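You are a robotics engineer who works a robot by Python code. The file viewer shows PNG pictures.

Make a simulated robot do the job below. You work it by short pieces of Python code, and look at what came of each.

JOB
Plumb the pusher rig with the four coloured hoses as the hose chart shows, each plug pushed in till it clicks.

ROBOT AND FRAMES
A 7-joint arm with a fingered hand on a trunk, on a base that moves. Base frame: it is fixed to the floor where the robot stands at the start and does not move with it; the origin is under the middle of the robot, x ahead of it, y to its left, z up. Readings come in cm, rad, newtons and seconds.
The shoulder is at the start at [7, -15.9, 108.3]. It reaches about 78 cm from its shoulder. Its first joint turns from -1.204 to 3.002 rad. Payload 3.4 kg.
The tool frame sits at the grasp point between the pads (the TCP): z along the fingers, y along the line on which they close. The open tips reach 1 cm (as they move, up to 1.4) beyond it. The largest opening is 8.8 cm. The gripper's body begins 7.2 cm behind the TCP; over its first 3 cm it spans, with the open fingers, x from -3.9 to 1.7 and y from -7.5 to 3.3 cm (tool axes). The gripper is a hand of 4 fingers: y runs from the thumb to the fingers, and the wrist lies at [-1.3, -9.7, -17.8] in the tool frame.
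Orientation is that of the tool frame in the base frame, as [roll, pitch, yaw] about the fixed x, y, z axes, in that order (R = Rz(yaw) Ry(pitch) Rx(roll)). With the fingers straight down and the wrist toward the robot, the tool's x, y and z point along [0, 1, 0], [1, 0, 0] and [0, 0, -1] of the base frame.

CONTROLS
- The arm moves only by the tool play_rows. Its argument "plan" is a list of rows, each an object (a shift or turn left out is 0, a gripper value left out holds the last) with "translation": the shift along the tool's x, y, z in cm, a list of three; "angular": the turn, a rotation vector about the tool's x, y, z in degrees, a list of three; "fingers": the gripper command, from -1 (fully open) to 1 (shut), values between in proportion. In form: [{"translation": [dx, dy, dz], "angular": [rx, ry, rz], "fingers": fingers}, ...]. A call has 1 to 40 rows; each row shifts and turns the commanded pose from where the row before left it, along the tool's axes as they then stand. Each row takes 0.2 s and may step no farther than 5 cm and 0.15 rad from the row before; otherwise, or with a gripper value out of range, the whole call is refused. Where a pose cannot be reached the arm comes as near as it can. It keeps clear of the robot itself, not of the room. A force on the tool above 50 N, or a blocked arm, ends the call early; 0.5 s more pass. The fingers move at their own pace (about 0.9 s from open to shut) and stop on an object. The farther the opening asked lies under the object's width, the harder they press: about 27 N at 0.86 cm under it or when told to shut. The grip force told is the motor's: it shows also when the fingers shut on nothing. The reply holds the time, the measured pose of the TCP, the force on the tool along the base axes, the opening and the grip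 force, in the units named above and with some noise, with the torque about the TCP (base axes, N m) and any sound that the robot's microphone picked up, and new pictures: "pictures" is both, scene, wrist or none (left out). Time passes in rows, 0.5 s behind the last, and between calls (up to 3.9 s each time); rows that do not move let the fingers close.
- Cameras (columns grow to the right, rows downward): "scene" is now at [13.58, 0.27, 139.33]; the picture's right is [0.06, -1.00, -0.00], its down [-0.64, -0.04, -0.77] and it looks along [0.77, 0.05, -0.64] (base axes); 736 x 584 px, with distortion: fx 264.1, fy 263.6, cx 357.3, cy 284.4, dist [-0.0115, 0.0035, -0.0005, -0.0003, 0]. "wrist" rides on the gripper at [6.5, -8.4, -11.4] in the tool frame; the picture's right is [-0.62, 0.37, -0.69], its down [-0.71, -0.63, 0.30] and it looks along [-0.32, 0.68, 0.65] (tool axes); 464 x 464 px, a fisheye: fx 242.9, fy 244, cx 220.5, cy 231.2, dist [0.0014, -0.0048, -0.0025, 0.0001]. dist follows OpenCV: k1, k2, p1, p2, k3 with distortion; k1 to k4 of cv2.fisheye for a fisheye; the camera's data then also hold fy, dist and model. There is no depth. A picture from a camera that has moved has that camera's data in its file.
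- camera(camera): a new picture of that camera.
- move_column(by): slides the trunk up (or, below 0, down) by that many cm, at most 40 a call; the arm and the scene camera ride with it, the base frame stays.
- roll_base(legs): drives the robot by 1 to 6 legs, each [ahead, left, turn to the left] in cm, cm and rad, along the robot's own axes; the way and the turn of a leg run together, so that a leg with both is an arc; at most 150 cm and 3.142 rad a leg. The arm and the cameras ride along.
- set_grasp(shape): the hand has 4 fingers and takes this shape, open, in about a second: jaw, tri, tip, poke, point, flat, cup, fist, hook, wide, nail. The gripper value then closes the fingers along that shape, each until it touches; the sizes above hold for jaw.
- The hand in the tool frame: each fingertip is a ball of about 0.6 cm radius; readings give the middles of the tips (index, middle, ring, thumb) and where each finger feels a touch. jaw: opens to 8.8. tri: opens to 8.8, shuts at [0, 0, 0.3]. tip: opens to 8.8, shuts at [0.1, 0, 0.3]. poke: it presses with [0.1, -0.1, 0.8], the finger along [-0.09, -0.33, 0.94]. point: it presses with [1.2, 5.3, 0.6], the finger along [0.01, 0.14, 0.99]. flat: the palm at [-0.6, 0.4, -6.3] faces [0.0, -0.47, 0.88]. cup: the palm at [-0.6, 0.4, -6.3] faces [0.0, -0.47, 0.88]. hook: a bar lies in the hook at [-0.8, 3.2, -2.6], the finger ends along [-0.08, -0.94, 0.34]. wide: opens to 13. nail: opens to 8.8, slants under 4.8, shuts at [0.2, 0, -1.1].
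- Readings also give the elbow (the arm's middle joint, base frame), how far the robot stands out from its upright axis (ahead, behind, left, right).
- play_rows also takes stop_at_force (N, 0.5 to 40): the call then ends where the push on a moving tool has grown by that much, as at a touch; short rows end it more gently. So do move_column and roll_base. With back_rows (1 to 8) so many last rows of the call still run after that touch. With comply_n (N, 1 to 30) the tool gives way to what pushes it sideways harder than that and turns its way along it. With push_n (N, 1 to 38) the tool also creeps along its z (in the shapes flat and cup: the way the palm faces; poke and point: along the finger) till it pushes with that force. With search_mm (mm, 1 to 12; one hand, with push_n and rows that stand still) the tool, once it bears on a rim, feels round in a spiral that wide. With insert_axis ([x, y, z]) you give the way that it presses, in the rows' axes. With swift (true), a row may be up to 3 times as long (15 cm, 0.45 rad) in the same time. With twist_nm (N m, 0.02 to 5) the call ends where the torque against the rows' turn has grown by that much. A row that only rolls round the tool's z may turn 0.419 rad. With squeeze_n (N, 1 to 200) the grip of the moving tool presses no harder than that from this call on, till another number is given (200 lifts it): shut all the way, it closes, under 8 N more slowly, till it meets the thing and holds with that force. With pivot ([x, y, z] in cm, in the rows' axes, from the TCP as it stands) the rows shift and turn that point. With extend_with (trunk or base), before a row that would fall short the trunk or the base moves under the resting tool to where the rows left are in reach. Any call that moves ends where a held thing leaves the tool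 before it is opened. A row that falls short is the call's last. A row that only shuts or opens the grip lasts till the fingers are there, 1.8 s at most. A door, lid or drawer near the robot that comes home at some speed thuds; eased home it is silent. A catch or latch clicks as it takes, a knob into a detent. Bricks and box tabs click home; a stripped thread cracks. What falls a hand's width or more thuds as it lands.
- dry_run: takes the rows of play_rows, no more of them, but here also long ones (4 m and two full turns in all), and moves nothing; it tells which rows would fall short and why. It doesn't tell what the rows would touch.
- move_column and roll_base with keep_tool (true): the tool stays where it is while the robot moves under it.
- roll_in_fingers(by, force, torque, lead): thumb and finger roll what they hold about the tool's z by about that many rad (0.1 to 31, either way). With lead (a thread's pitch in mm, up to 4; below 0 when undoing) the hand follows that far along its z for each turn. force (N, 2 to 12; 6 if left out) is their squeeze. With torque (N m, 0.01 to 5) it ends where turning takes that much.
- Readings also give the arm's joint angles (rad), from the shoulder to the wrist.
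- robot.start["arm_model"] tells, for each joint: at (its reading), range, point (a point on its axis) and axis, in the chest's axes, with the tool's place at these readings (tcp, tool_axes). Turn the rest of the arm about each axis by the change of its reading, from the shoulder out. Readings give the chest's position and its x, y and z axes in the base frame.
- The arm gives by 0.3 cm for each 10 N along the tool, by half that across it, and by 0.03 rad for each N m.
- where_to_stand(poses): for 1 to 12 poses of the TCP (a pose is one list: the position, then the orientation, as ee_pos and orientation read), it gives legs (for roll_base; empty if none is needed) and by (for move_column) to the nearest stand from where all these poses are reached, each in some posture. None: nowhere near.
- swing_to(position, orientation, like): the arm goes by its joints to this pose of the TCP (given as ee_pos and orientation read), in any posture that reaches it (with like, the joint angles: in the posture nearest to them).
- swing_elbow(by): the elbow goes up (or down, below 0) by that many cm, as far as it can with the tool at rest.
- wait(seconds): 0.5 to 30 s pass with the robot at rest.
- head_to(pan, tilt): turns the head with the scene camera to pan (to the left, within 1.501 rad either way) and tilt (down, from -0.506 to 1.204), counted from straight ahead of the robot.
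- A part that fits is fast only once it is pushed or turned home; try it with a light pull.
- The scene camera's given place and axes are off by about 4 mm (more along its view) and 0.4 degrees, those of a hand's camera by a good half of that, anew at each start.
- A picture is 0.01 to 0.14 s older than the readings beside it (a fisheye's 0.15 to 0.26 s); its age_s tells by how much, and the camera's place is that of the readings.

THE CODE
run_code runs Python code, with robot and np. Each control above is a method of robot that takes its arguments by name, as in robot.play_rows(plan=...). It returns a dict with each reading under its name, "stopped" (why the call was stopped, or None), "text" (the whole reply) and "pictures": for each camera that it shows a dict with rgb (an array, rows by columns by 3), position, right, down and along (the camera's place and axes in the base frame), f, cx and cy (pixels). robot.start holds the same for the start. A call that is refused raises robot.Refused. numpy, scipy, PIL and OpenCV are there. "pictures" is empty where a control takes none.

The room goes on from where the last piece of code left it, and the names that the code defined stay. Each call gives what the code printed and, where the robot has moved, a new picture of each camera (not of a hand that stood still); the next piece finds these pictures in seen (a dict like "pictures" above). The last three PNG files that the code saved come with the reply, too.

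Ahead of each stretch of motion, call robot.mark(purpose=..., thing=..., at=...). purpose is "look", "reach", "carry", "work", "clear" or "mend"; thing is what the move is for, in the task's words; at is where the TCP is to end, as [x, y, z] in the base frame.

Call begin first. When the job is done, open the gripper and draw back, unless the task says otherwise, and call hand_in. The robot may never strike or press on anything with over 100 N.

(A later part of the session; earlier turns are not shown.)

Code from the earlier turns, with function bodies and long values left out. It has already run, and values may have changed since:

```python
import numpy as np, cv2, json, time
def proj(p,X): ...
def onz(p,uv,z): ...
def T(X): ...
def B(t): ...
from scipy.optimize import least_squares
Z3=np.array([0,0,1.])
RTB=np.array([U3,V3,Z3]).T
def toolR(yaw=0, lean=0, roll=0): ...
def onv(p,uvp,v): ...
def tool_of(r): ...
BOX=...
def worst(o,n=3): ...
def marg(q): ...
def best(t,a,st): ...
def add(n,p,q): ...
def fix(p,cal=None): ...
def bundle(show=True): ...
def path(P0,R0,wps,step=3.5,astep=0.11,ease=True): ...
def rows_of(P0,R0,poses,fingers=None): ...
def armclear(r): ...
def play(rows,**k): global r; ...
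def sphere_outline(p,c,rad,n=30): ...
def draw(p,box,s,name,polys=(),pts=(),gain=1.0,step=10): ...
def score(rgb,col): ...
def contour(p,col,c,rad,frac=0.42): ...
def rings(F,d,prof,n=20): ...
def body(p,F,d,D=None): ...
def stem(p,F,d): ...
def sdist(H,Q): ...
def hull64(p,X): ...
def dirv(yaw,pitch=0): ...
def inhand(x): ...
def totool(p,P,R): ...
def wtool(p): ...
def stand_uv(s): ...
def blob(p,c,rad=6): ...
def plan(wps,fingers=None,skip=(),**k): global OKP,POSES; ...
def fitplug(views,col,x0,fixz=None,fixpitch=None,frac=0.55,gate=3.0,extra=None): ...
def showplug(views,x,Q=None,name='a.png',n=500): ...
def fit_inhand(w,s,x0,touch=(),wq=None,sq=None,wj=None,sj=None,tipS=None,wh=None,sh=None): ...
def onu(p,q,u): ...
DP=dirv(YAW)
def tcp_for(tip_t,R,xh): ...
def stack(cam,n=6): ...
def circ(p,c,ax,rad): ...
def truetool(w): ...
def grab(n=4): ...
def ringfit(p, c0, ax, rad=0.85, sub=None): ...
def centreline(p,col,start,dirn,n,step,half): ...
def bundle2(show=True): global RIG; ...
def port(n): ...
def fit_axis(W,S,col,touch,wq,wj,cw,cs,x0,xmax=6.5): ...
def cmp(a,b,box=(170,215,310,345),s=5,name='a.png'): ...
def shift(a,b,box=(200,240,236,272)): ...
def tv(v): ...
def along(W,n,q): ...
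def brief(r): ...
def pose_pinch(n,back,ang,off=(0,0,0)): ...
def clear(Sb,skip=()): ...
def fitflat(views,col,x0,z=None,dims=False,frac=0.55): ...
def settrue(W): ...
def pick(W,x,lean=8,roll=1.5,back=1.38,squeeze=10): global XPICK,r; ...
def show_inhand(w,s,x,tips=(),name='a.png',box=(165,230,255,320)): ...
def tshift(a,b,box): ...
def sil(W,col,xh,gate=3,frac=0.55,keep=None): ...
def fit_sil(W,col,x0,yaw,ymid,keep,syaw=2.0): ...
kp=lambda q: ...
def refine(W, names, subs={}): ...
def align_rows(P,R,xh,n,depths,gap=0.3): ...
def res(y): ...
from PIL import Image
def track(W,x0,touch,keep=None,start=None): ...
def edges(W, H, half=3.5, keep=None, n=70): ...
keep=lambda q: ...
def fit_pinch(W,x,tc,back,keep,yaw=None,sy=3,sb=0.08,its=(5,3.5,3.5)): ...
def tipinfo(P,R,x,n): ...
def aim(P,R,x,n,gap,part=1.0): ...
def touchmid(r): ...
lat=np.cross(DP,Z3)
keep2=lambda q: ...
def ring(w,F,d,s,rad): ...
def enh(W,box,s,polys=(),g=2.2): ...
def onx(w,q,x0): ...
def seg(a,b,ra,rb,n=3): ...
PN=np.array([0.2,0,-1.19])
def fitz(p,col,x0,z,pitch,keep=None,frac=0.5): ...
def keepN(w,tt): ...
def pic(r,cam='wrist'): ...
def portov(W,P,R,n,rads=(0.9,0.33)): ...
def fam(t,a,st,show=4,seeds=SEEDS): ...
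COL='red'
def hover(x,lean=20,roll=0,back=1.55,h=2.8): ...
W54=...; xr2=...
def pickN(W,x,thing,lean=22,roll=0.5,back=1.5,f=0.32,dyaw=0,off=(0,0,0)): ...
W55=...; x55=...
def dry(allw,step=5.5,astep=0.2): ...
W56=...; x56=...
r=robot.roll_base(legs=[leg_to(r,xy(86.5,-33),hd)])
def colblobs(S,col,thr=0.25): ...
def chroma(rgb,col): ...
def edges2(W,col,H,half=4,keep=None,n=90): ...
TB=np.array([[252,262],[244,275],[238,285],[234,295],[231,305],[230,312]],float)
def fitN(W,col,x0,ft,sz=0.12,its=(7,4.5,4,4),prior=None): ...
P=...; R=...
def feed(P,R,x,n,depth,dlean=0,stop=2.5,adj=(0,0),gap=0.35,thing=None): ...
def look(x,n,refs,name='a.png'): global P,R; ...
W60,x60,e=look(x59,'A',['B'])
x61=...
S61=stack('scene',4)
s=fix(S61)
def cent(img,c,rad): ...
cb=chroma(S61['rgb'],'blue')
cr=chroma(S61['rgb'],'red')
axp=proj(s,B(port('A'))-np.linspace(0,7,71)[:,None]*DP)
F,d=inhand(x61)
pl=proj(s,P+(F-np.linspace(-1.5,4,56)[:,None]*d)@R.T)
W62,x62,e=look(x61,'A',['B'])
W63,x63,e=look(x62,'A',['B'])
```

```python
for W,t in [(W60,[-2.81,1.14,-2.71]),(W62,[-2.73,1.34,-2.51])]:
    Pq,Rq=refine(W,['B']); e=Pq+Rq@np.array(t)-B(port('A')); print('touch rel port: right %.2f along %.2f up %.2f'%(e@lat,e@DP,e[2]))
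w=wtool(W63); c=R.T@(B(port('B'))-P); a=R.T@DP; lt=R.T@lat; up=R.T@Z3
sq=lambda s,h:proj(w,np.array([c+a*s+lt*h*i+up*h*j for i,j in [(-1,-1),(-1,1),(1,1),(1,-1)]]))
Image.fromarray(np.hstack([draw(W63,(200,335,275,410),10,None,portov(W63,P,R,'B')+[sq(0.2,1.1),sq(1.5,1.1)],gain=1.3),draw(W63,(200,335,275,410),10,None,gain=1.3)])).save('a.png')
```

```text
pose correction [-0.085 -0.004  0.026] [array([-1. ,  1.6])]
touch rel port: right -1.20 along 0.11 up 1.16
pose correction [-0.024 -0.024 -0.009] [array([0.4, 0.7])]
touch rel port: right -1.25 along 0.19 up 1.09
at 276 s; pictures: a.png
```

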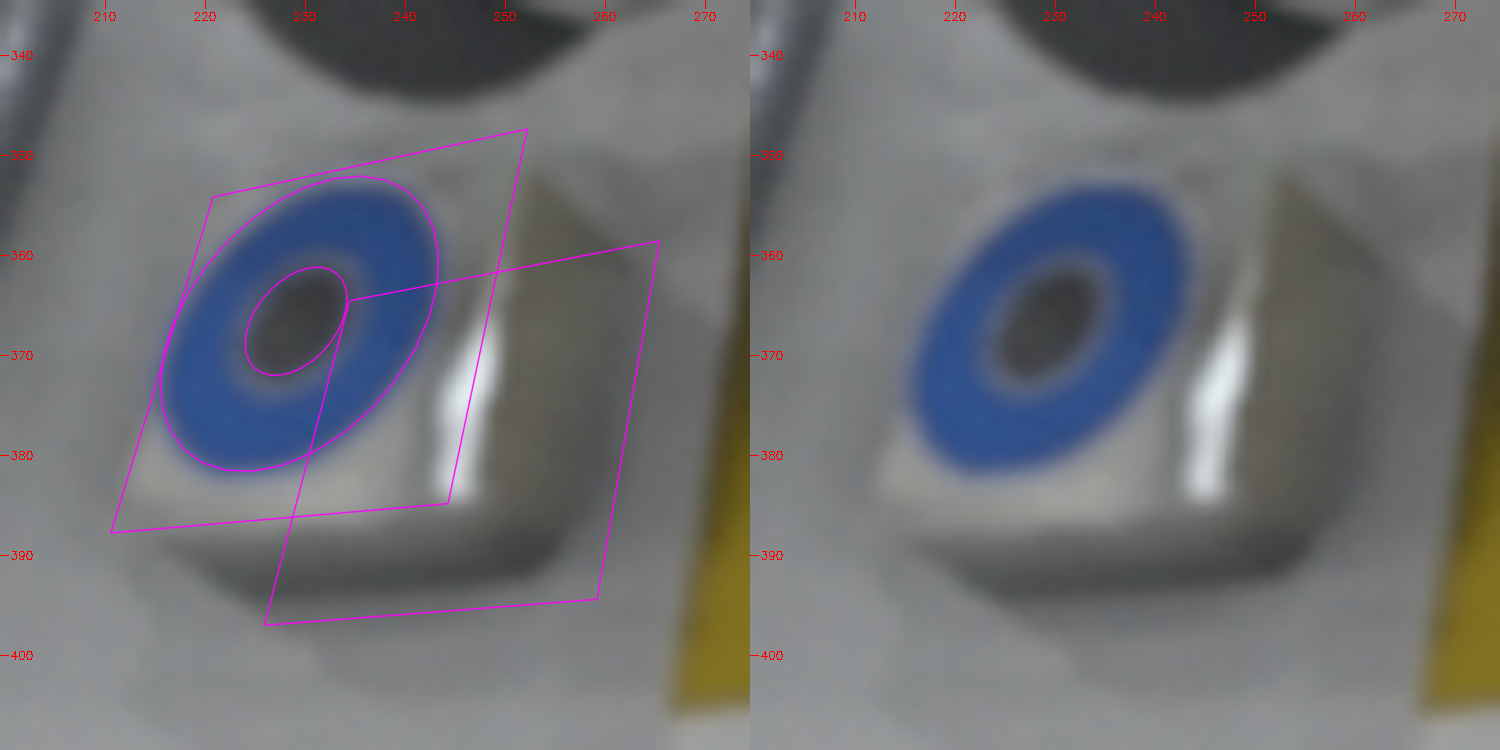

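```python
print(RTB.T@np.array(r['moment']),RTB.T@np.array(r['mean force']))
r=robot.wait(seconds=0.6); brief(r); print('moment',RTB.T@np.array(r['moment']))
Pm,Rm=tool_of(r); F,d=inhand(x63); print('tip rel TCP',RTB.T@(Rm@(F+1.5*d)))
```

```text
[ 0.016  0.025 -0.01 ] [-0.059 -3.728 -0.55 ]
t 276.7 | TCP [78.96 31.11 85.73] F(u,v,z) [-0.  -3.4 -0.1] mean [-0.2 -3.4 -1.1] open 1.01 grip 9.9
  q [1.553, 0.157, -0.361, 0.623, -1.784, 1.243, 1.091] elbow [ 93.   7. 116.] base [ 85.9 -32.4] 22.4 chest z 118.54
   fingertips: [[0.3, 0.92, -1.13], [-0.83, -0.23, -4.93], [-2.1, -0.38, -5.51], [0.24, -1.29, -1.18]]
   touch: [[0.36, 0.62, -1.09], -, -, [0.18, -0.89, -1.3]]
moment [ 0.06   0.021 -0.01 ]
tip rel TCP [0.331 2.85  1.347]
at 277 s; pictures: scene, wrist
```

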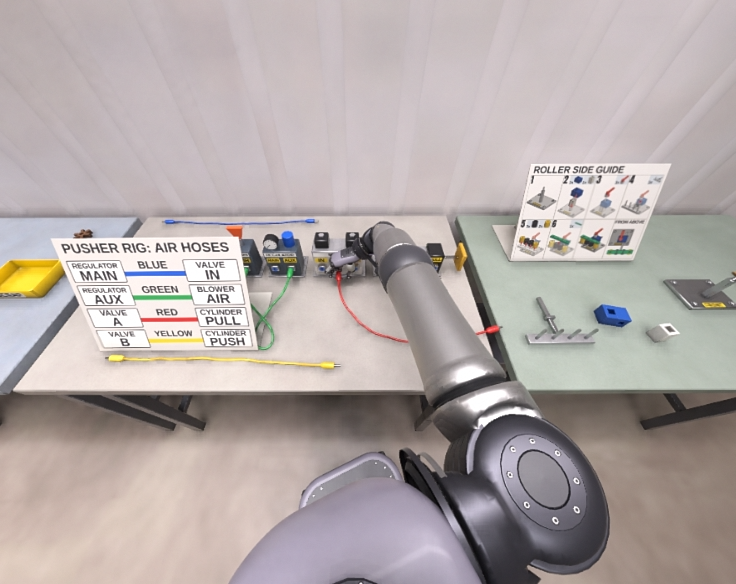

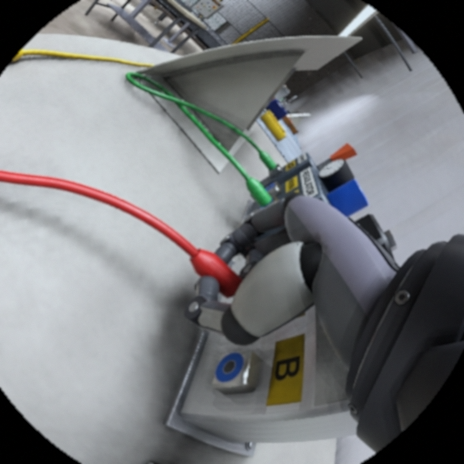

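```python
rows=[{'angular':[0,-a,0],'fingers':1.0} for a in (2.5,4,4.5,4.5,4.5,4,3,2)]+[{},{}]
print(robot.dry_run(plan=rows)['text'].split('fingertips')[0])
play(rows,pivot=[0.28,-0.12,-1.22],stop_at_force=7,pictures='wrist')
W64,x64,e=look(np.array([-1.15,-0.17,-0.65,2,22]),'A',['B'])
```

```text
every row is in reach

t 279.1 | TCP [79.04 31.7  85.94] F(u,v,z) [-1.  -3.4 -3.2] mean [-1.4 -3.3 -2.4] open 1.02 grip 11.5
  q [1.85, 0.15, -0.187, 1.306, -1.34, 0.855, 0.115] elbow [ 92.   7. 123.] base [ 85.9 -32.4] 22.4 chest z 118.45
   fingertips: [[0.21, 1.0, -1.09], [-0.83, -0.23, -4.93], [-2.1, -0.38, -5.51], [0.24, -1.29, -1.18]]
   touch: [[0.0, 0.5, -0.96], -, -, [0.18, -0.91, -1.23]]
x [-1.24 -0.18 -0.41  0.37 24.81] tip [-2.6  -0.17  0.22] back 1.63 axis-mid [ 0.02 -0.04  0.04] rms 0.21 55
pose correction [-0.034 -0.005  0.021] [array([-0.5,  0.6])]
tip: right 0.01, along 0.62, up -0.03 | yaw 91.3 pitch 2.9
at 279 s; pictures: scene, wrist, a.png
```

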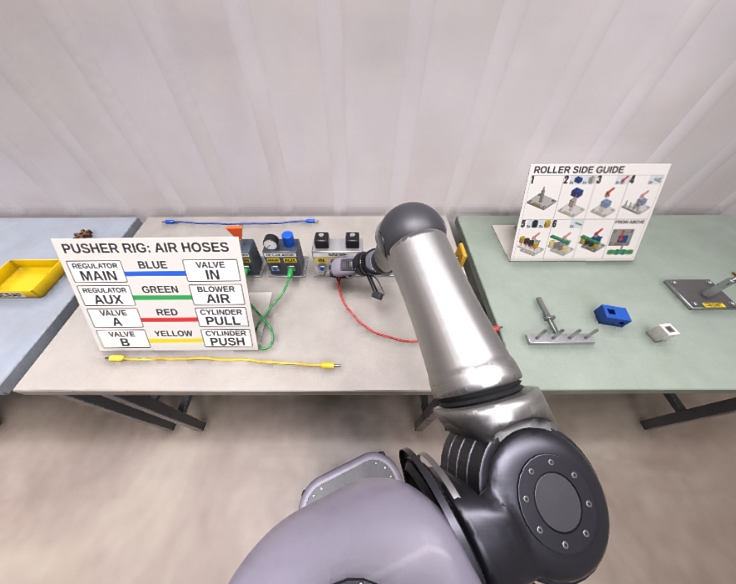

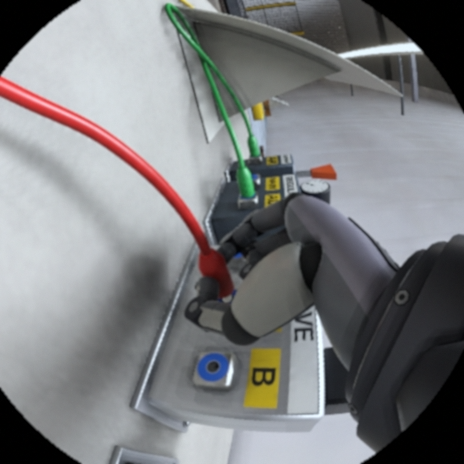

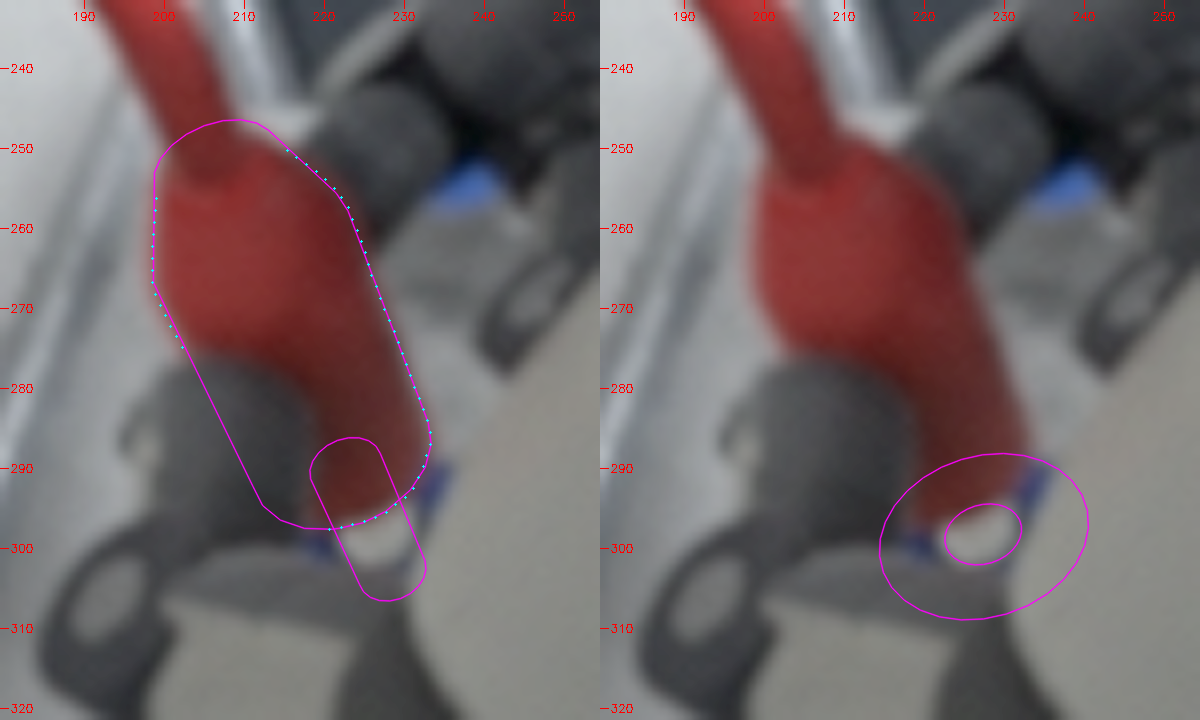

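```python
def FT(): return RTB.T@np.array(r.get('mean force',r['ft_force']))
def pushhome(e,thing,side=(0,0),extra=0):
    global P,R
    P,R=tool_of(r); f=FT()
    robot.mark(purpose='work',thing=thing,at=(P+DP*(1.7-e@DP)).tolist())
    P1=P+lat*side[0]+Z3*side[1]
    play(rows_of(P,R,[(P1,R)],1.0)+[{'fingers':1.0}]*2,squeeze_n=200)
    L=(1.7-e@DP)+1.3+f[1]/13.5+extra; n=int(np.ceil(L/0.2)); print('push',L)
    play(rows_of(P1,R,[(P1+DP*L*k/n,R) for k in range(1,n+1)],1.0),stop_at_force=19+min(FT()[1],0),pictures='wrist')
    return 'snap' in r['text']
ok=pushhome(e,'red plug into valve A',side=(-0.1,-0.2)); print(ok)
W65,x65,e=look(x64,'A',['B'])
```

```text
t 279.8 | TCP [78.89 31.82 85.89] F(u,v,z) [-0.2 -2.8 -1.6] mean [-0.8 -2.4 -1.3] open 0.92 grip 26.6
  q [1.845, 0.15, -0.185, 1.3, -1.339, 0.853, 0.113] elbow [ 92.   7. 123.] base [ 85.9 -32.4] 22.3 chest z 118.45
   fingertips: [[0.32, 0.96, -0.97], [-0.83, -0.23, -4.93], [-2.05, -0.33, -5.49], [0.22, -1.17, -1.21]]
   touch: [[0.31, 0.63, -0.91], -, -, [0.19, -0.8, -1.17]]
push 2.1325114515213324
t 282.4 | TCP [78.81 33.06 85.9 ] F(u,v,z) [ -1.9 -17.7   0.1] mean None open 0.96 grip 27.2
  q [1.792, 0.15, -0.201, 1.185, -1.388, 0.862, 0.208] elbow [ 92.   7. 122.] base [ 85.9 -32.4] 22.4 chest z 118.51
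   fingertips: [[0.31, 0.98, -1.04], [-0.83, -0.23, -4.93], [-2.15, -0.37, -5.51], [0.43, -1.23, -1.35]]
   touch: [[0.28, 0.7, -0.85], -, -, [0.38, -0.8, -1.2]]
   heard: snap
True
x [-1.02 -0.24 -0.64 -4.5  23.76] tip [-2.39 -0.35 -0.04] back 1.50 axis-mid [-0.02 -0.01 -0.05] rms 0.25 53
pose correction [-0.005  0.033  0.093] [array([-2.2, -0.4])]
tip: right 0.04, along 1.64, up 0.05 | yaw 87.0 pitch 2.9
at 282 s; pictures: scene, wrist, a.png
```

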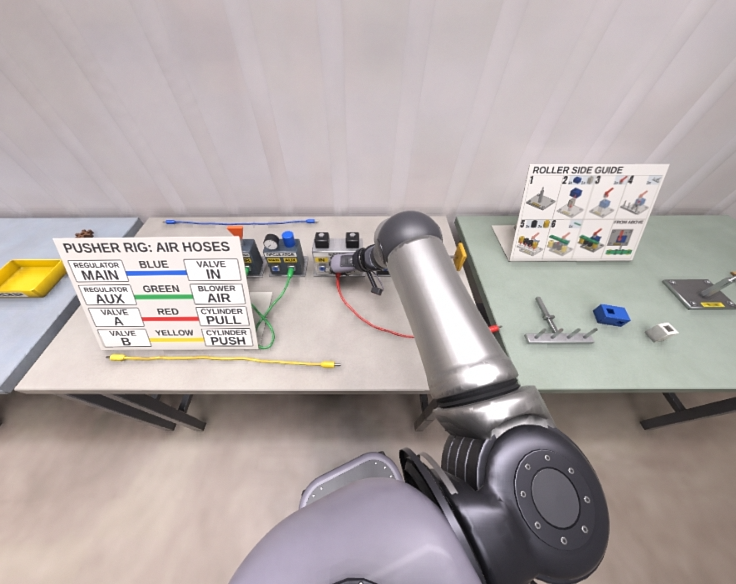

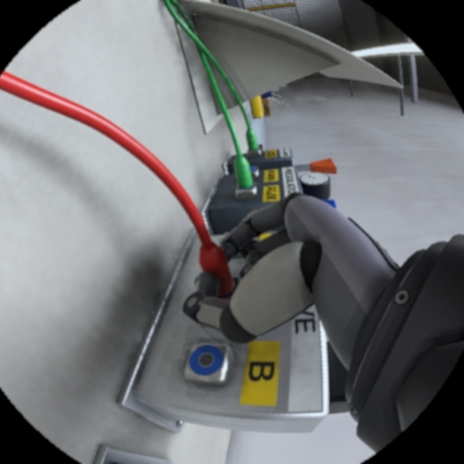

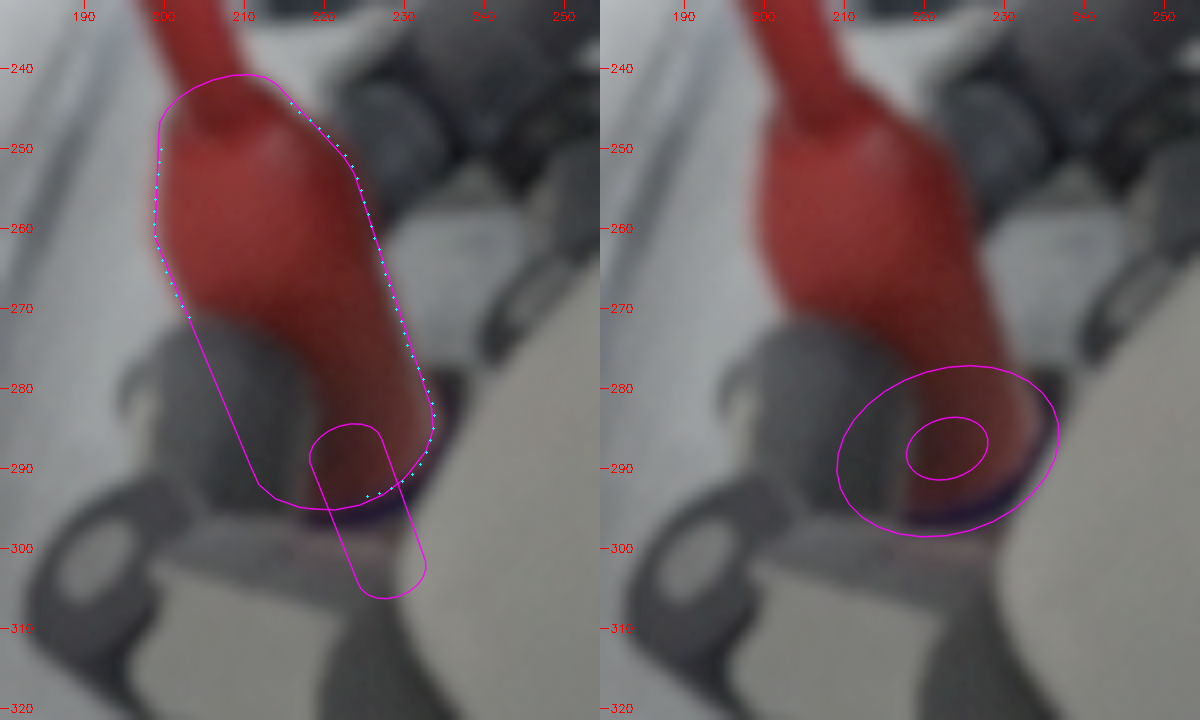

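```python
def pulltest(target=6.0,k=15.5):
    P,R=tool_of(r); L=(target-FT()[1])/k
    play(rows_of(P,R,[(P-DP*L*t,R) for t in (0.35,0.65,0.87,1.0)],1.0)+[{},{}],pictures='wrist'); return FT()[1]
print(pulltest())
W66=pic(r); cmp(W65,W66,box=(180,232,255,322),s=8)
S66=stack('scene',3); draw(S66,(470,305,540,355),14,'b.png'); s=fix(S66); print(T(onz(s,(499,328),82.85)))
```

```text
t 283.7 | TCP [78.9  32.62 85.87] F(u,v,z) [0.4 6.5 2.9] mean [-0.5  6.5  2.8] open 0.78 grip 27.1
  q [1.827, 0.148, -0.192, 1.255, -1.351, 0.855, 0.15] elbow [ 92.   7. 123.] base [ 85.9 -32.4] 22.3 chest z 118.43
   fingertips: [[0.28, 1.04, -1.05], [-0.83, -0.23, -4.93], [-2.15, -0.37, -5.51], [0.17, -1.15, -1.26]]
   touch: [[0.18, 0.67, -1.0], -, -, [0.1, -0.78, -1.1]]
6.5334999178012225
[123.99   14.674  82.85 ]
at 284 s; pictures: scene, wrist, a.png, b.png
```

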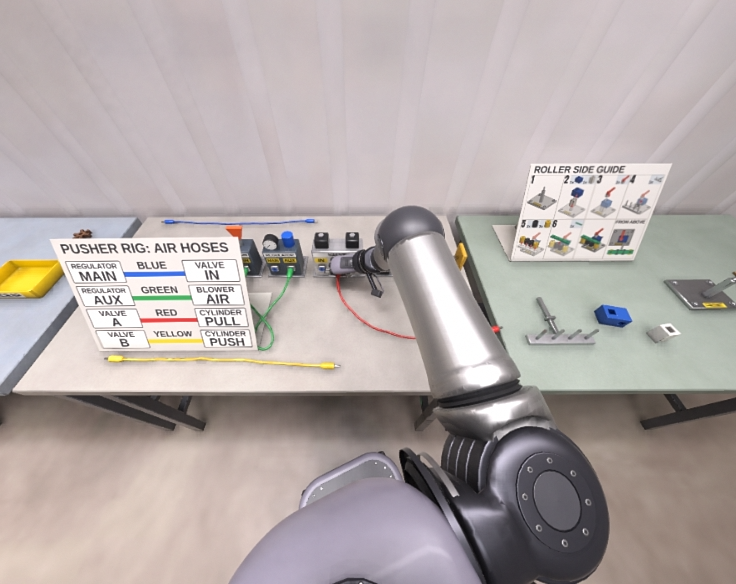

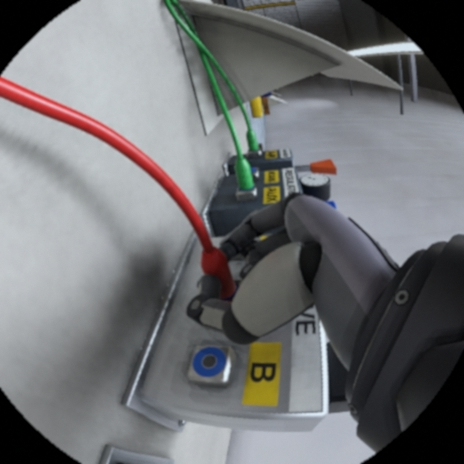

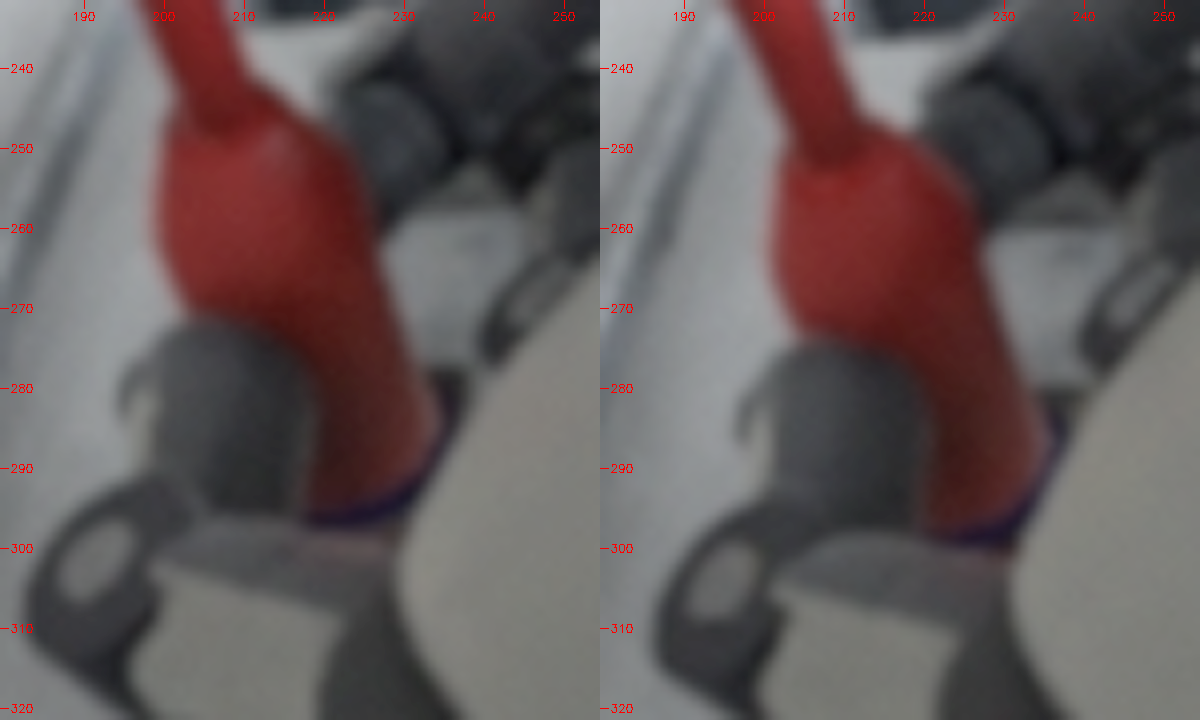

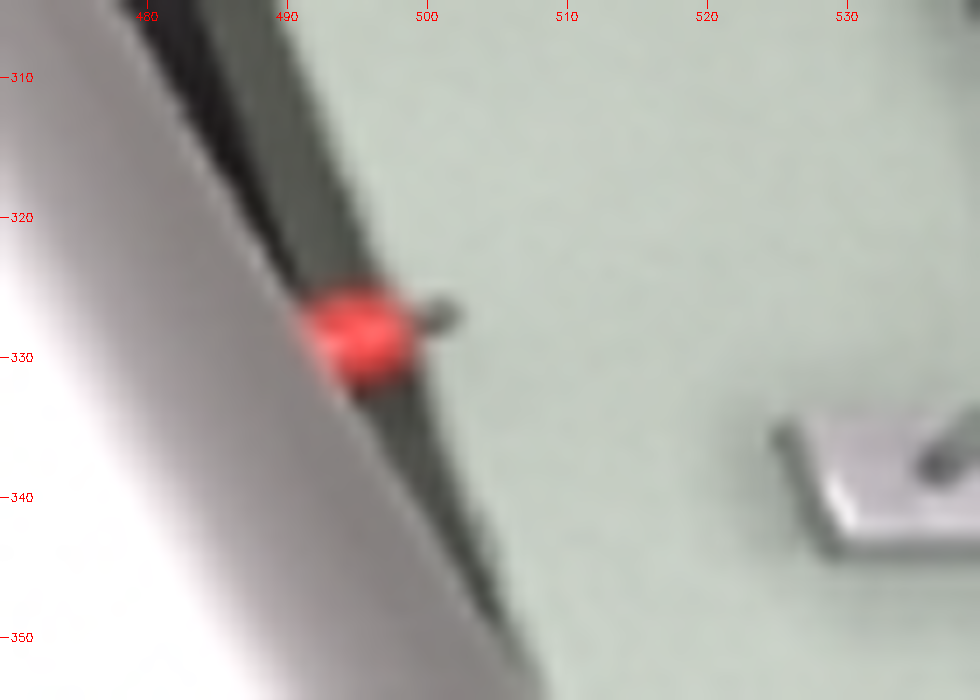

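```python
BOX['plugA']=((78.4,26,86.2),(79.95,33.6,87.8))
xt=np.array([123.9,14.7,82.85,20,0]); Ph,Rg=hover(xt,lean=22,h=3.3)
P,R=tool_of(r); up=T(P-R[:,2]*3.5)
wps=[(up,R),(np.array([90,27,94]),(72,26,7)),(np.array([112,18,93]),(35,22,0)),(Ph,Rg)]
rows=plan(wps,fingers=0.32,skip=('table','plugA'),step=4.0,astep=0.12)
if OKP:
    robot.mark(purpose='clear',thing='red plug in valve A',at=B(up).tolist())
    play([{'fingers':0.32}]+rows[:3])
    robot.mark(purpose='reach',thing='second plug of the red hose',at=B(Ph).tolist())
    play(rows[3:],pictures='both'); print(armclear(r))
    W67,S67=grab(3)
    xt2,q,b=fitz(fix(W67),'red',xt,82.85,0); print(xt2,b)
    showplug([fix(W67),fix(S67)],xt2,[q,()],n=600)
```

```text
15 rows; min hand clearance (('fB', 2.2, 45), 0) every row is in reach
t 286.8 | TCP [83.89 29.13 92.2 ] F(u,v,z) [-0.1  0.2  0. ] mean None open 3.02 grip 0.0
  q [2.157, 0.155, -0.264, 1.691, -1.232, 0.805, 0.03] elbow [ 93.   4. 131.] base [ 85.9 -32.4] 22.4 chest z 118.58
   fingertips: [[0.05, 2.08, -1.03], [-0.66, -0.36, -3.93], [-2.17, -0.54, -4.73], [0.09, -2.18, -1.06]]
t 290.4 | TCP [123.2   14.33  85.03] F(u,v,z) [ 0.5 -0.7 -0.7] mean None open 3.02 grip 0.0
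  q [2.203, 0.688, -0.834, 1.957, -0.82, 0.859, -0.093] elbow [109.   4. 129.] base [ 85.9 -32.4] 22.4 chest z 118.49
   fingertips: [[0.05, 2.08, -1.03], [-0.66, -0.36, -3.93], [-2.17, -0.54, -4.73], [0.09, -2.18, -1.06]]
[('table2', 16.3, 15), ('table', 16.4, 15)]
[123.143  14.176  82.85   14.783   0.   ] 0.05404489888405065
at 290 s; pictures: scene, wrist, a.png
```

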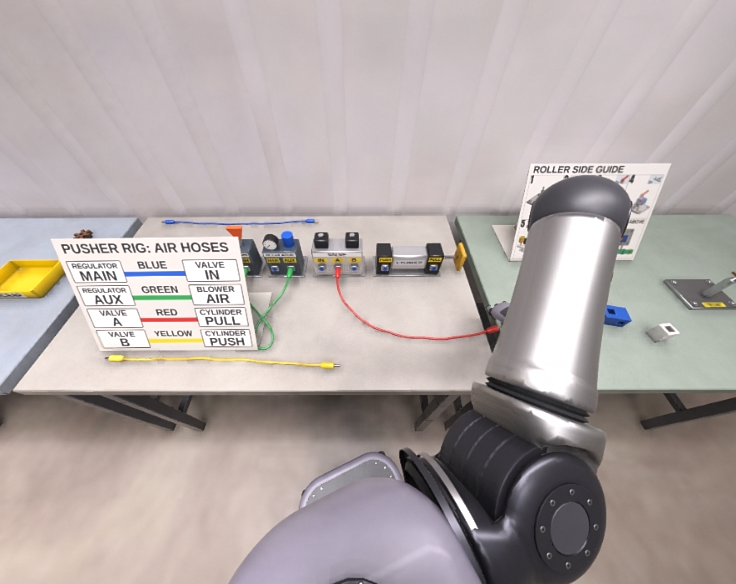

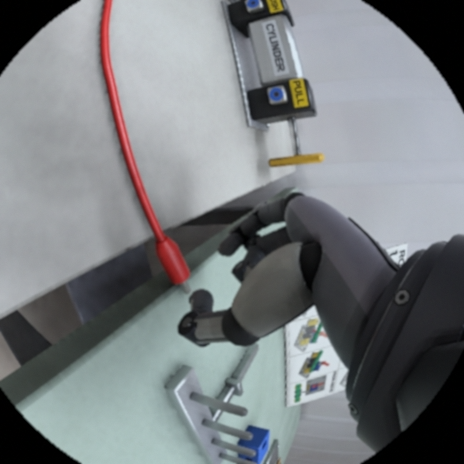

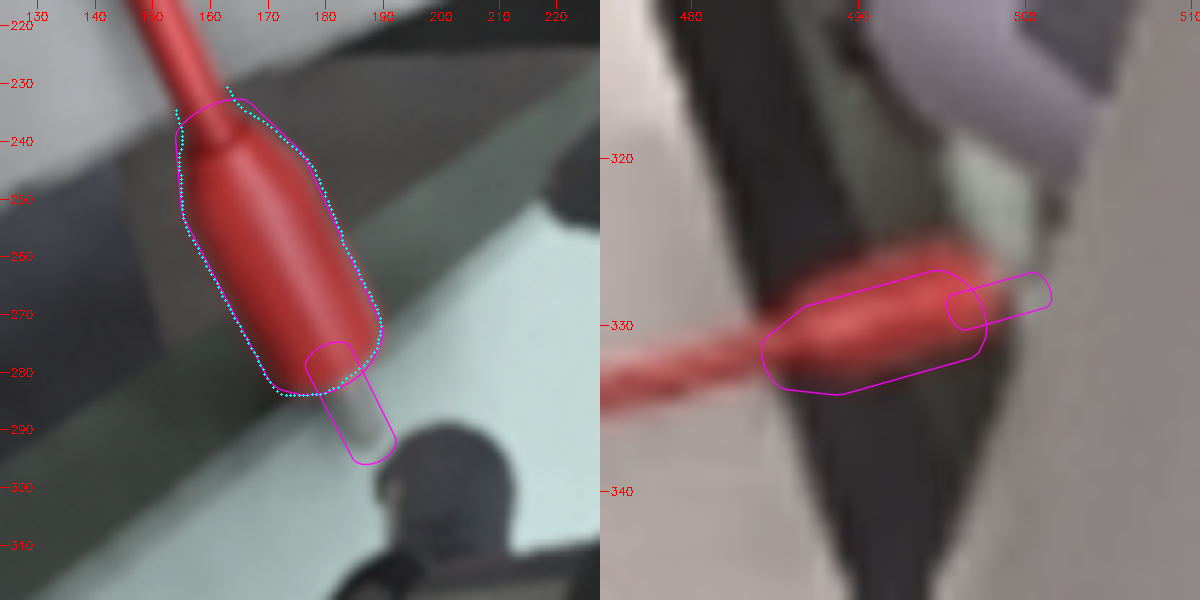

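```python
p=fix(W67); s=fix(S67)
def fitfree(W,col,x0,pri=None,keep=None):
    p=fix(W); x=np.array(x0,float)
    for h in (6,4,4):
        F,d=B(x[:3]),dirv(x[3],x[4]); j=proj(p,F-d*3.38); ax=proj(p,F-d*4.4)-j; ax/=np.linalg.norm(ax)
        q=edges2(W,col,body(p,F,d),h,lambda q:((q-j)@ax<-1)&(keep(q) if keep else True))
        x=least_squares(lambda x:np.r_[sdist(body(p,B(x[:3]),dirv(x[3],x[4])),q),pri(x) if pri else []],x,loss='soft_l1').x
    print(x.round(2),'rms %.2f'%np.sqrt(np.mean(sdist(body(p,B(x[:3]),dirv(x[3],x[4])),q)**2)),len(q)); return x,q
xf,q=fitfree(W67,'red',xt2)
fitfree(W54,'red',xr2,keep=lambda q:np.linalg.norm(q-[202.5,297.5],axis=1)>13)
for z in (82.3,82.55,82.8):
    fitfree(W67,'red',xt2,pri=lambda x:np.r_[[(x[2]-z)*20]*5])
draw(W67,(60,200,280,380),5,'b.png',gain=1.2)
for qq in [(215,252),(190,276),(150,311),(100,355)]: print('side edge',T(onz(p,qq,82.05)).round(2),T(onz(p,qq,81.5)).round(2))
for qq in [(190,220),(140,239),(100,259)]: print('main edge',T(onz(p,qq,82.05)).round(2))
for qq in [(496,318),(499,330)]: print('scene side edge',T(onz(s,qq,82.05)).round(2))
for qq in [(479,318),(484,330),(488,342)]: print('scene main edge',T(onz(s,qq,82.05)).round(2))
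showplug([p],xf,[q],n=700)
```

```text
[123.62  15.03  82.12  15.42   0.17] rms 0.11 77
[90.07 62.38 82.35  2.1   2.  ] rms 0.17 72
[123.48  14.84  82.29  17.23  -1.6 ] rms 0.18 77
[123.26  14.56  82.54  20.89  -5.48] rms 0.36 76
[123.49  14.38  82.79  -8.58  25.14] rms 0.44 79
side edge [123.85  20.4   82.05] [124.23  21.27  81.5 ]
side edge [124.11  16.17  82.05] [124.49  16.83  81.5 ]
side edge [124.22  11.36  82.05] [124.61  11.78  81.5 ]
side edge [124.38   6.86  82.05] [124.78   7.06  81.5 ]
main edge [120.06  17.72  82.05]
main edge [119.66  12.33  82.05]
main edge [119.65   9.21  82.05]
scene side edge [124.83  18.22  82.05]
scene side edge [124.35  14.35  82.05]
scene main edge [119.95  18.33  82.05]
scene main edge [120.17  14.44  82.05]
scene main edge [120.12  10.8   82.05]
at 290 s; pictures: b.png, a.png
```

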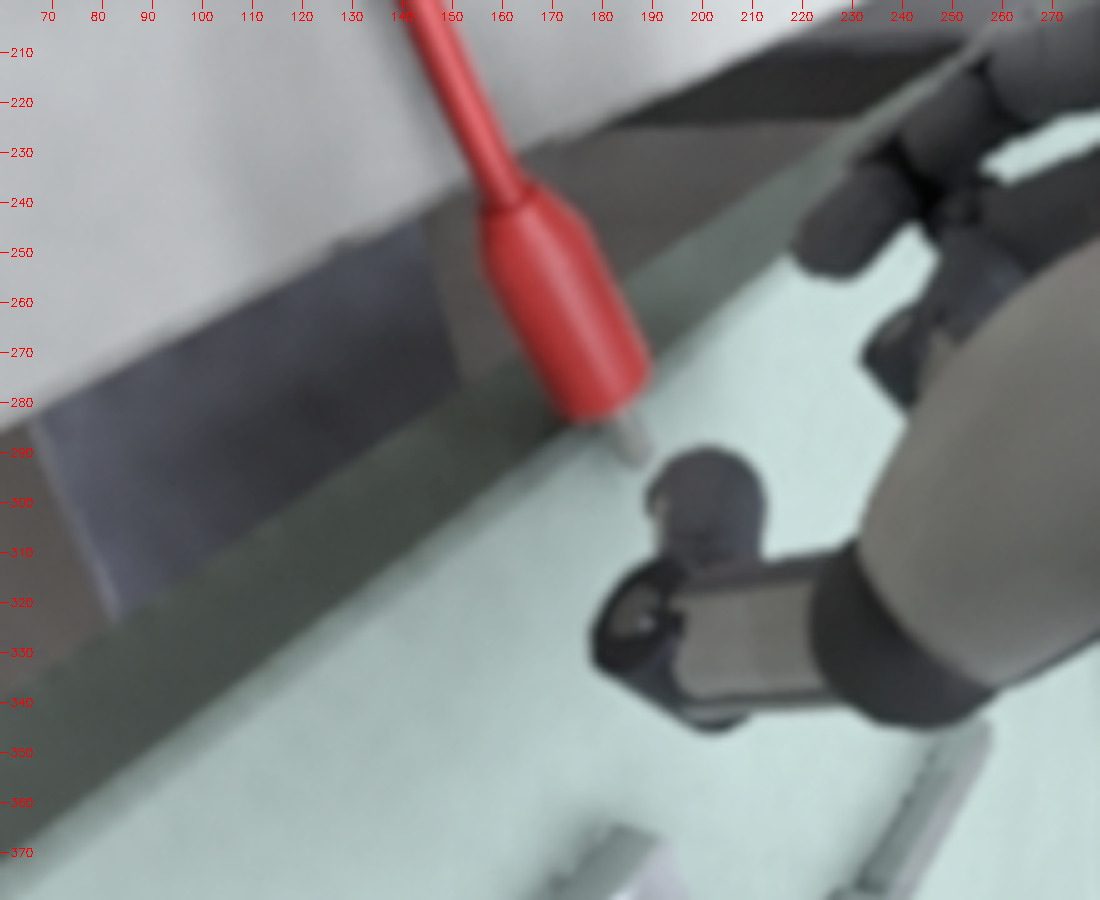

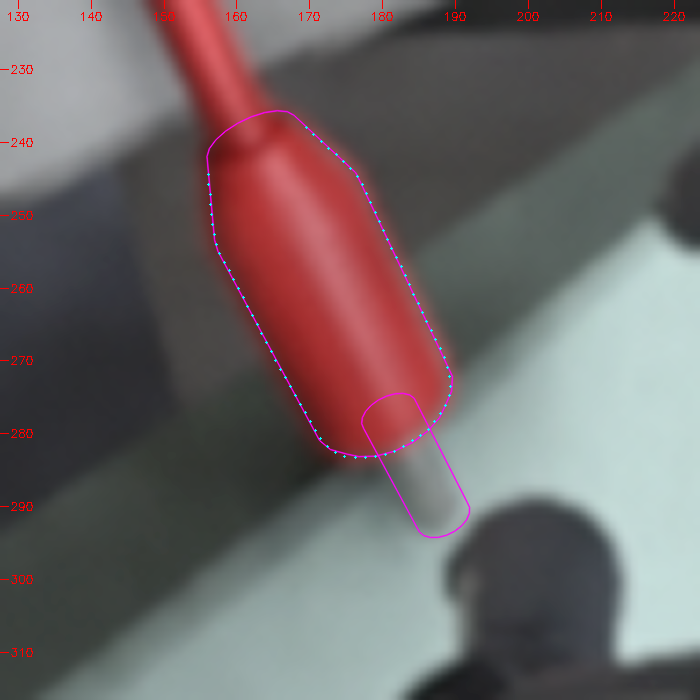

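```python
xt3=np.array([123.38,14.65,82.45,15.5,0]); P,R=W67['tool']
Rg=toolR(xt3[3],28,0); c=B(xt3[:3])-1.6*dirv(xt3[3]); P1=c-Rg@PN
poses=path(P,R,[(P1+Z3*1.8,Rg),(P1+Z3*0.6,Rg)],step=0.7,astep=0.06,ease=False)+[(P1+Z3*h,Rg) for h in (0.3,0.1,0)]
rows=rows_of(P,R,poses,0.32)+[{}]
print(robot.dry_run(plan=rows)['text'].split('fingertips')[0])
robot.mark(purpose='reach',thing='second plug of the red hose',at=P1.tolist())
play(rows,stop_at_force=2.5,pictures='wrist'); Wa=pic(r); Pm,Rm=tool_of(r); print('ball',T(Pm+Rm@PN))
xa,im=fitN(Wa,COL,np.array([-1.2,0,-0.45,0,28]),[[0.2,2,-1.19],0,0,[0.2,-2.1,-1.19]],sz=0.4)
Image.fromarray(im).save('a.png')
```

```text
every row is in reach

t 292.5 | TCP [122.66  14.37  81.58] F(u,v,z) [-0.2 -0.3 -0.7] mean None open 3.02 grip 0.1
  q [2.018, 0.672, -0.661, 1.951, -0.463, 0.913, -0.293] elbow [108.   5. 126.] base [ 85.9 -32.4] 22.4 chest z 118.49
   fingertips: [[0.05, 2.08, -1.03], [-0.66, -0.36, -3.93], [-2.17, -0.54, -4.73], [0.09, -2.18, -1.06]]
ball [121.946  14.177  82.534]
x [-1.07 -0.   -0.21  1.66 28.88] tip [-2.39  0.04  0.51] back 1.59 axis-mid [0.12 0.01 0.21] rms 0.23 65
at 293 s; pictures: scene, wrist, a.png
```

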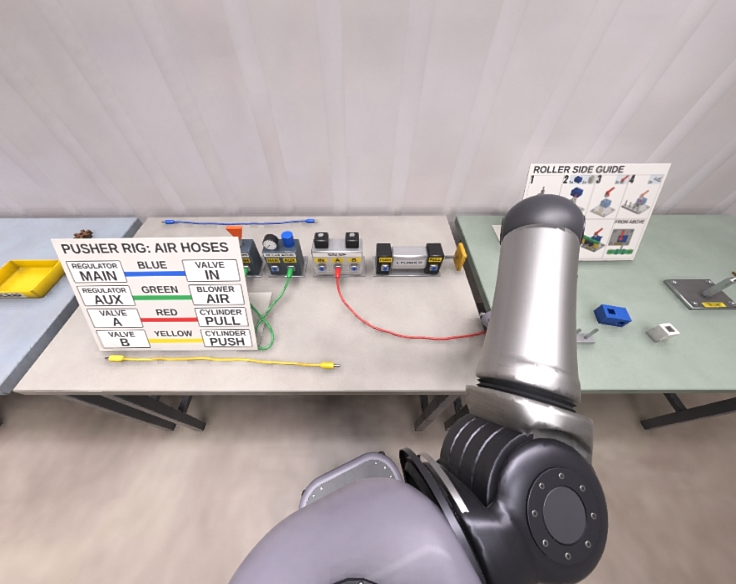

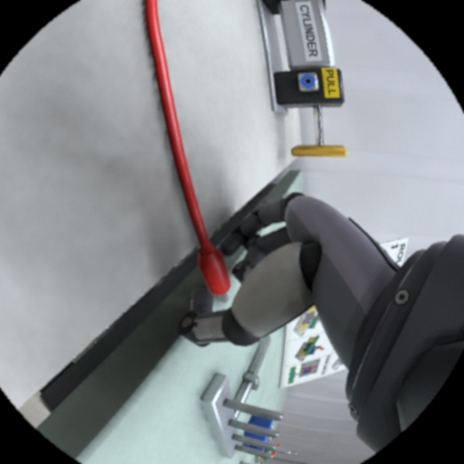

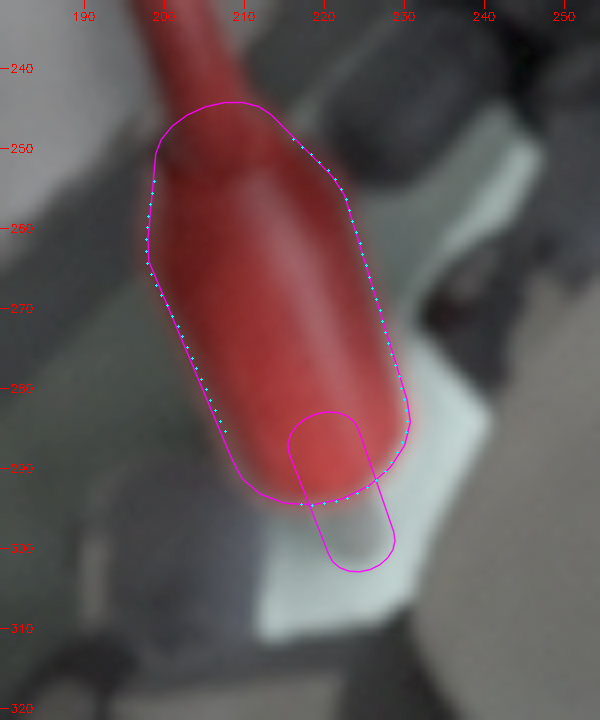

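```python
Wa=stack('wrist',3); Wa['tool']=truetool(Wa)
def freehand(W,x0,ft):
    w=wtool(W); x=np.array(x0,float); k1=keepN(w,ft); k=lambda q:k1(q)&(q[:,0]<np.interp(q[:,1],TB[:,1],TB[:,0])-2.5)
    for h in (5,4,4):
        F,d=inhand(x); j=proj(w,F-d*3.38); ax=proj(w,F-d*4.4)-j; ax/=np.linalg.norm(ax)
        q=edges2(W,COL,body(w,F,d),h,lambda q:k(q)&((q-j)@ax<-1.0))
        x=least_squares(lambda x:sdist(body(w,*inhand(x)),q),x,loss='soft_l1').x
    F,d=inhand(x); c=F+d*(0.2-F[0])/d[0]; print(x.round(2),'axis at x=.2',c.round(2))
freehand(Wa,xa,[0.1,-2.15,-1.1]); freehand(W55,x55,[0.17,-1.48,-1.21]); freehand(W64,x64,[0.24,-1.29,-1.18]); freehand(W56,x56,[0.23,-1.35,-1.03])
fitfree(Wa,'red',xt3,keep=lambda q:(np.linalg.norm(q-[202.5,297.5],axis=1)>13));
S=stack('scene',2); draw(S,(470,305,510,345),18,'b.png',gain=1.2);
```

```text
[-1.14  0.04 -0.15 -0.08 27.36] axis at x=.2 [ 0.2   0.05 -0.84]
[-1.45 -0.17 -0.43 -5.23 19.96] axis at x=.2 [ 0.2  -0.02 -1.03]
[-1.09 -0.29 -0.56  2.77 26.96] axis at x=.2 [ 0.2  -0.35 -1.22]
[-1.3  -0.37 -0.77 -0.91 16.84] axis at x=.2 [ 0.2  -0.35 -1.23]
[123.6   14.89  82.12  14.36   1.04] rms 0.24 67
at 293 s; pictures: b.png
```

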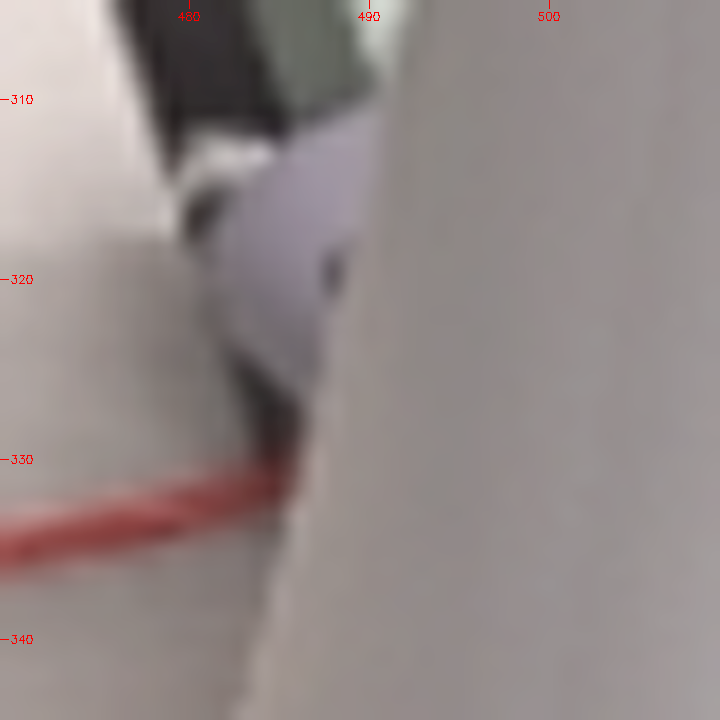

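```python
play([{'translation':tv([0,0,-0.22])},{},{'fingers':1.0},{},{},{}],squeeze_n=12,pictures='wrist')
W68=pic(r); x68,im=fitN(W68,COL,np.array([-1.15,-0.15,-0.4,0,28]),r['fingertips']); Image.fromarray(im).save('a.png')
S=stack('scene',3); s=fix(S); cb=chroma(S['rgb'],'blue')
for n in ('IN','B','PUSH','PULL'):
    pq=proj(s,B(port(n))); c=cent(cb,pq,4); print(n,(c-pq).round(2))
for W in (W67,Wa):
    for n in ('PUSH','PULL'):
        pq=proj(fix(W),B(port(n)))
        if 8<pq[1]<455:
            c,rad,_=ringfit(W,B(port(n)),DP,0.9); print(n,pq.round(1),(c-pq).round(1),round(rad,2),onv(fix(W),c,port(n)[1]).round(2),port(n).round(2))
```

```text
t 295.1 | TCP [122.66  14.24  81.36] F(u,v,z) [-0.1 -0.6 -0.5] mean [-0.1  0.  -0. ] open 0.87 grip 12.0
  q [2.011, 0.675, -0.656, 1.95, -0.459, 0.915, -0.297] elbow [108.   6. 125.] base [ 85.9 -32.4] 22.4 chest z 118.49
   fingertips: [[0.4, 0.91, -1.02], [-0.73, -0.32, -4.61], [-2.04, -0.54, -5.19], [0.18, -1.43, -1.24]]
   touch: [[0.26, 0.63, -1.24], -, -, [0.27, -1.04, -1.2]]
x [-1.28 -0.26 -0.46  0.73 28.86] tip [-2.59 -0.24  0.27] back 1.70 axis-mid [-0.08 -0.02 -0.15] rms 0.25 49
IN [-0.08 -0.32]
B [ 0.05 -0.25]
PUSH [ 0.11 -0.08]
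PULL [-0.07 -0.06]
PULL [277.1  94.9] [-1.6 -1.2] 0.92 [108.42  33.23  86.84] [108.62  33.23  87.01]
PULL [309.5  81.6] [-2.1 -0.9] 0.93 [108.49  33.23  86.78] [108.62  33.23  87.01]
at 295 s; pictures: scene, wrist, a.png
```

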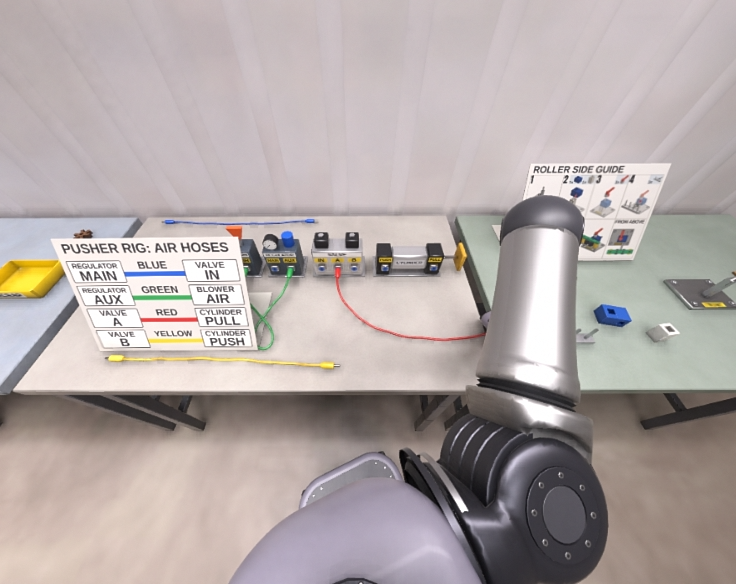

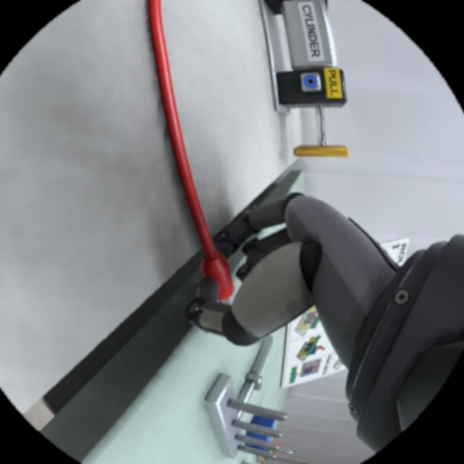

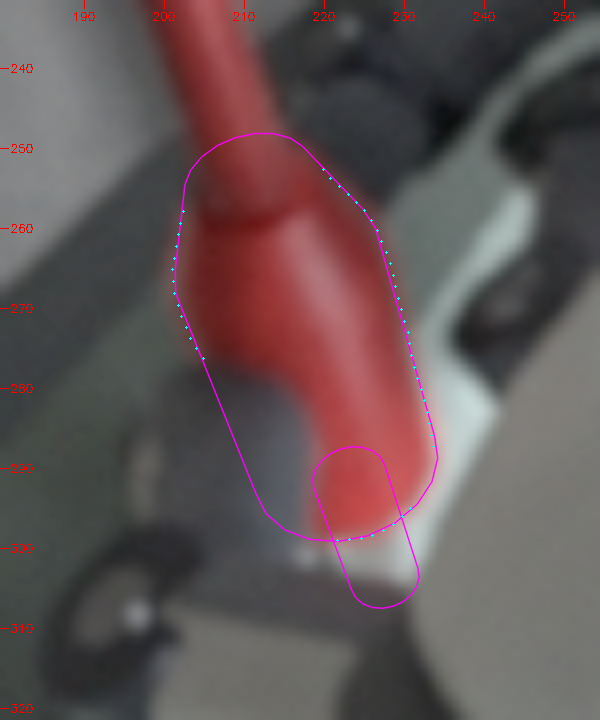

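```python
F,d=inhand(x68); Rg=toolR(89.2,27,0); Pp=T(B(port('PULL'))-0.95*DP-Rg@(F+1.5*d)); P0=T(tool_of(r)[0])
wps=[(P0+[-0.3,0,2.5],(17,28,0)),(np.array([117,21,89]),(48,28,0)),(Pp+[0.3,-1.8,4.8],Rg)]
rows=plan(wps,fingers=None,skip=('table','table2'),step=2.6,astep=0.11)
if OKP:
    robot.mark(purpose='carry',thing='red hose plug to cylinder PULL',at=B(Pp).tolist())
    play(rows+[{}],pictures='wrist'); print(armclear(r))
    W69,x69,e=look(x68,'PULL',['PULL'])
    draw(W69,(130,260,250,380),7,'b.png',portov(W69,P,R,'PULL'),gain=1.3)
```

```text
14 rows; min hand clearance (('fPULL', 6.4, 54), 13) every row is in reach
t 298.4 | TCP [108.56  28.03  91.05] F(u,v,z) [-0.1  0.4  0. ] mean None open 0.86 grip 11.9
  q [2.053, 0.466, -0.714, 1.44, -1.651, 1.18, 0.038] elbow [103.   6. 128.] base [ 85.9 -32.4] 22.4 chest z 118.54
   fingertips: [[0.34, 0.75, -1.17], [-0.66, -0.16, -4.92], [-2.04, -0.36, -5.59], [0.32, -1.37, -1.25]]
   touch: [[0.18, 0.63, -1.15], -, -, [0.26, -0.97, -1.27]]
[('chart2', 16.3, 15), ('pusher', 18.6, 15)]
x [-1.19 -0.26 -0.54  1.61 29.25] tip [-2.5  -0.23  0.2 ] back 1.66 axis-mid [-0.08  0.01 -0.14] rms 0.21 40
pose correction [-0.03   0.021  0.053] [array([-1.1,  0. ])]
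tip: right 0.36, along -2.65, up 4.98 | yaw 90.6 pitch -2.0
at 299 s; pictures: scene, wrist, a.png, b.png
```

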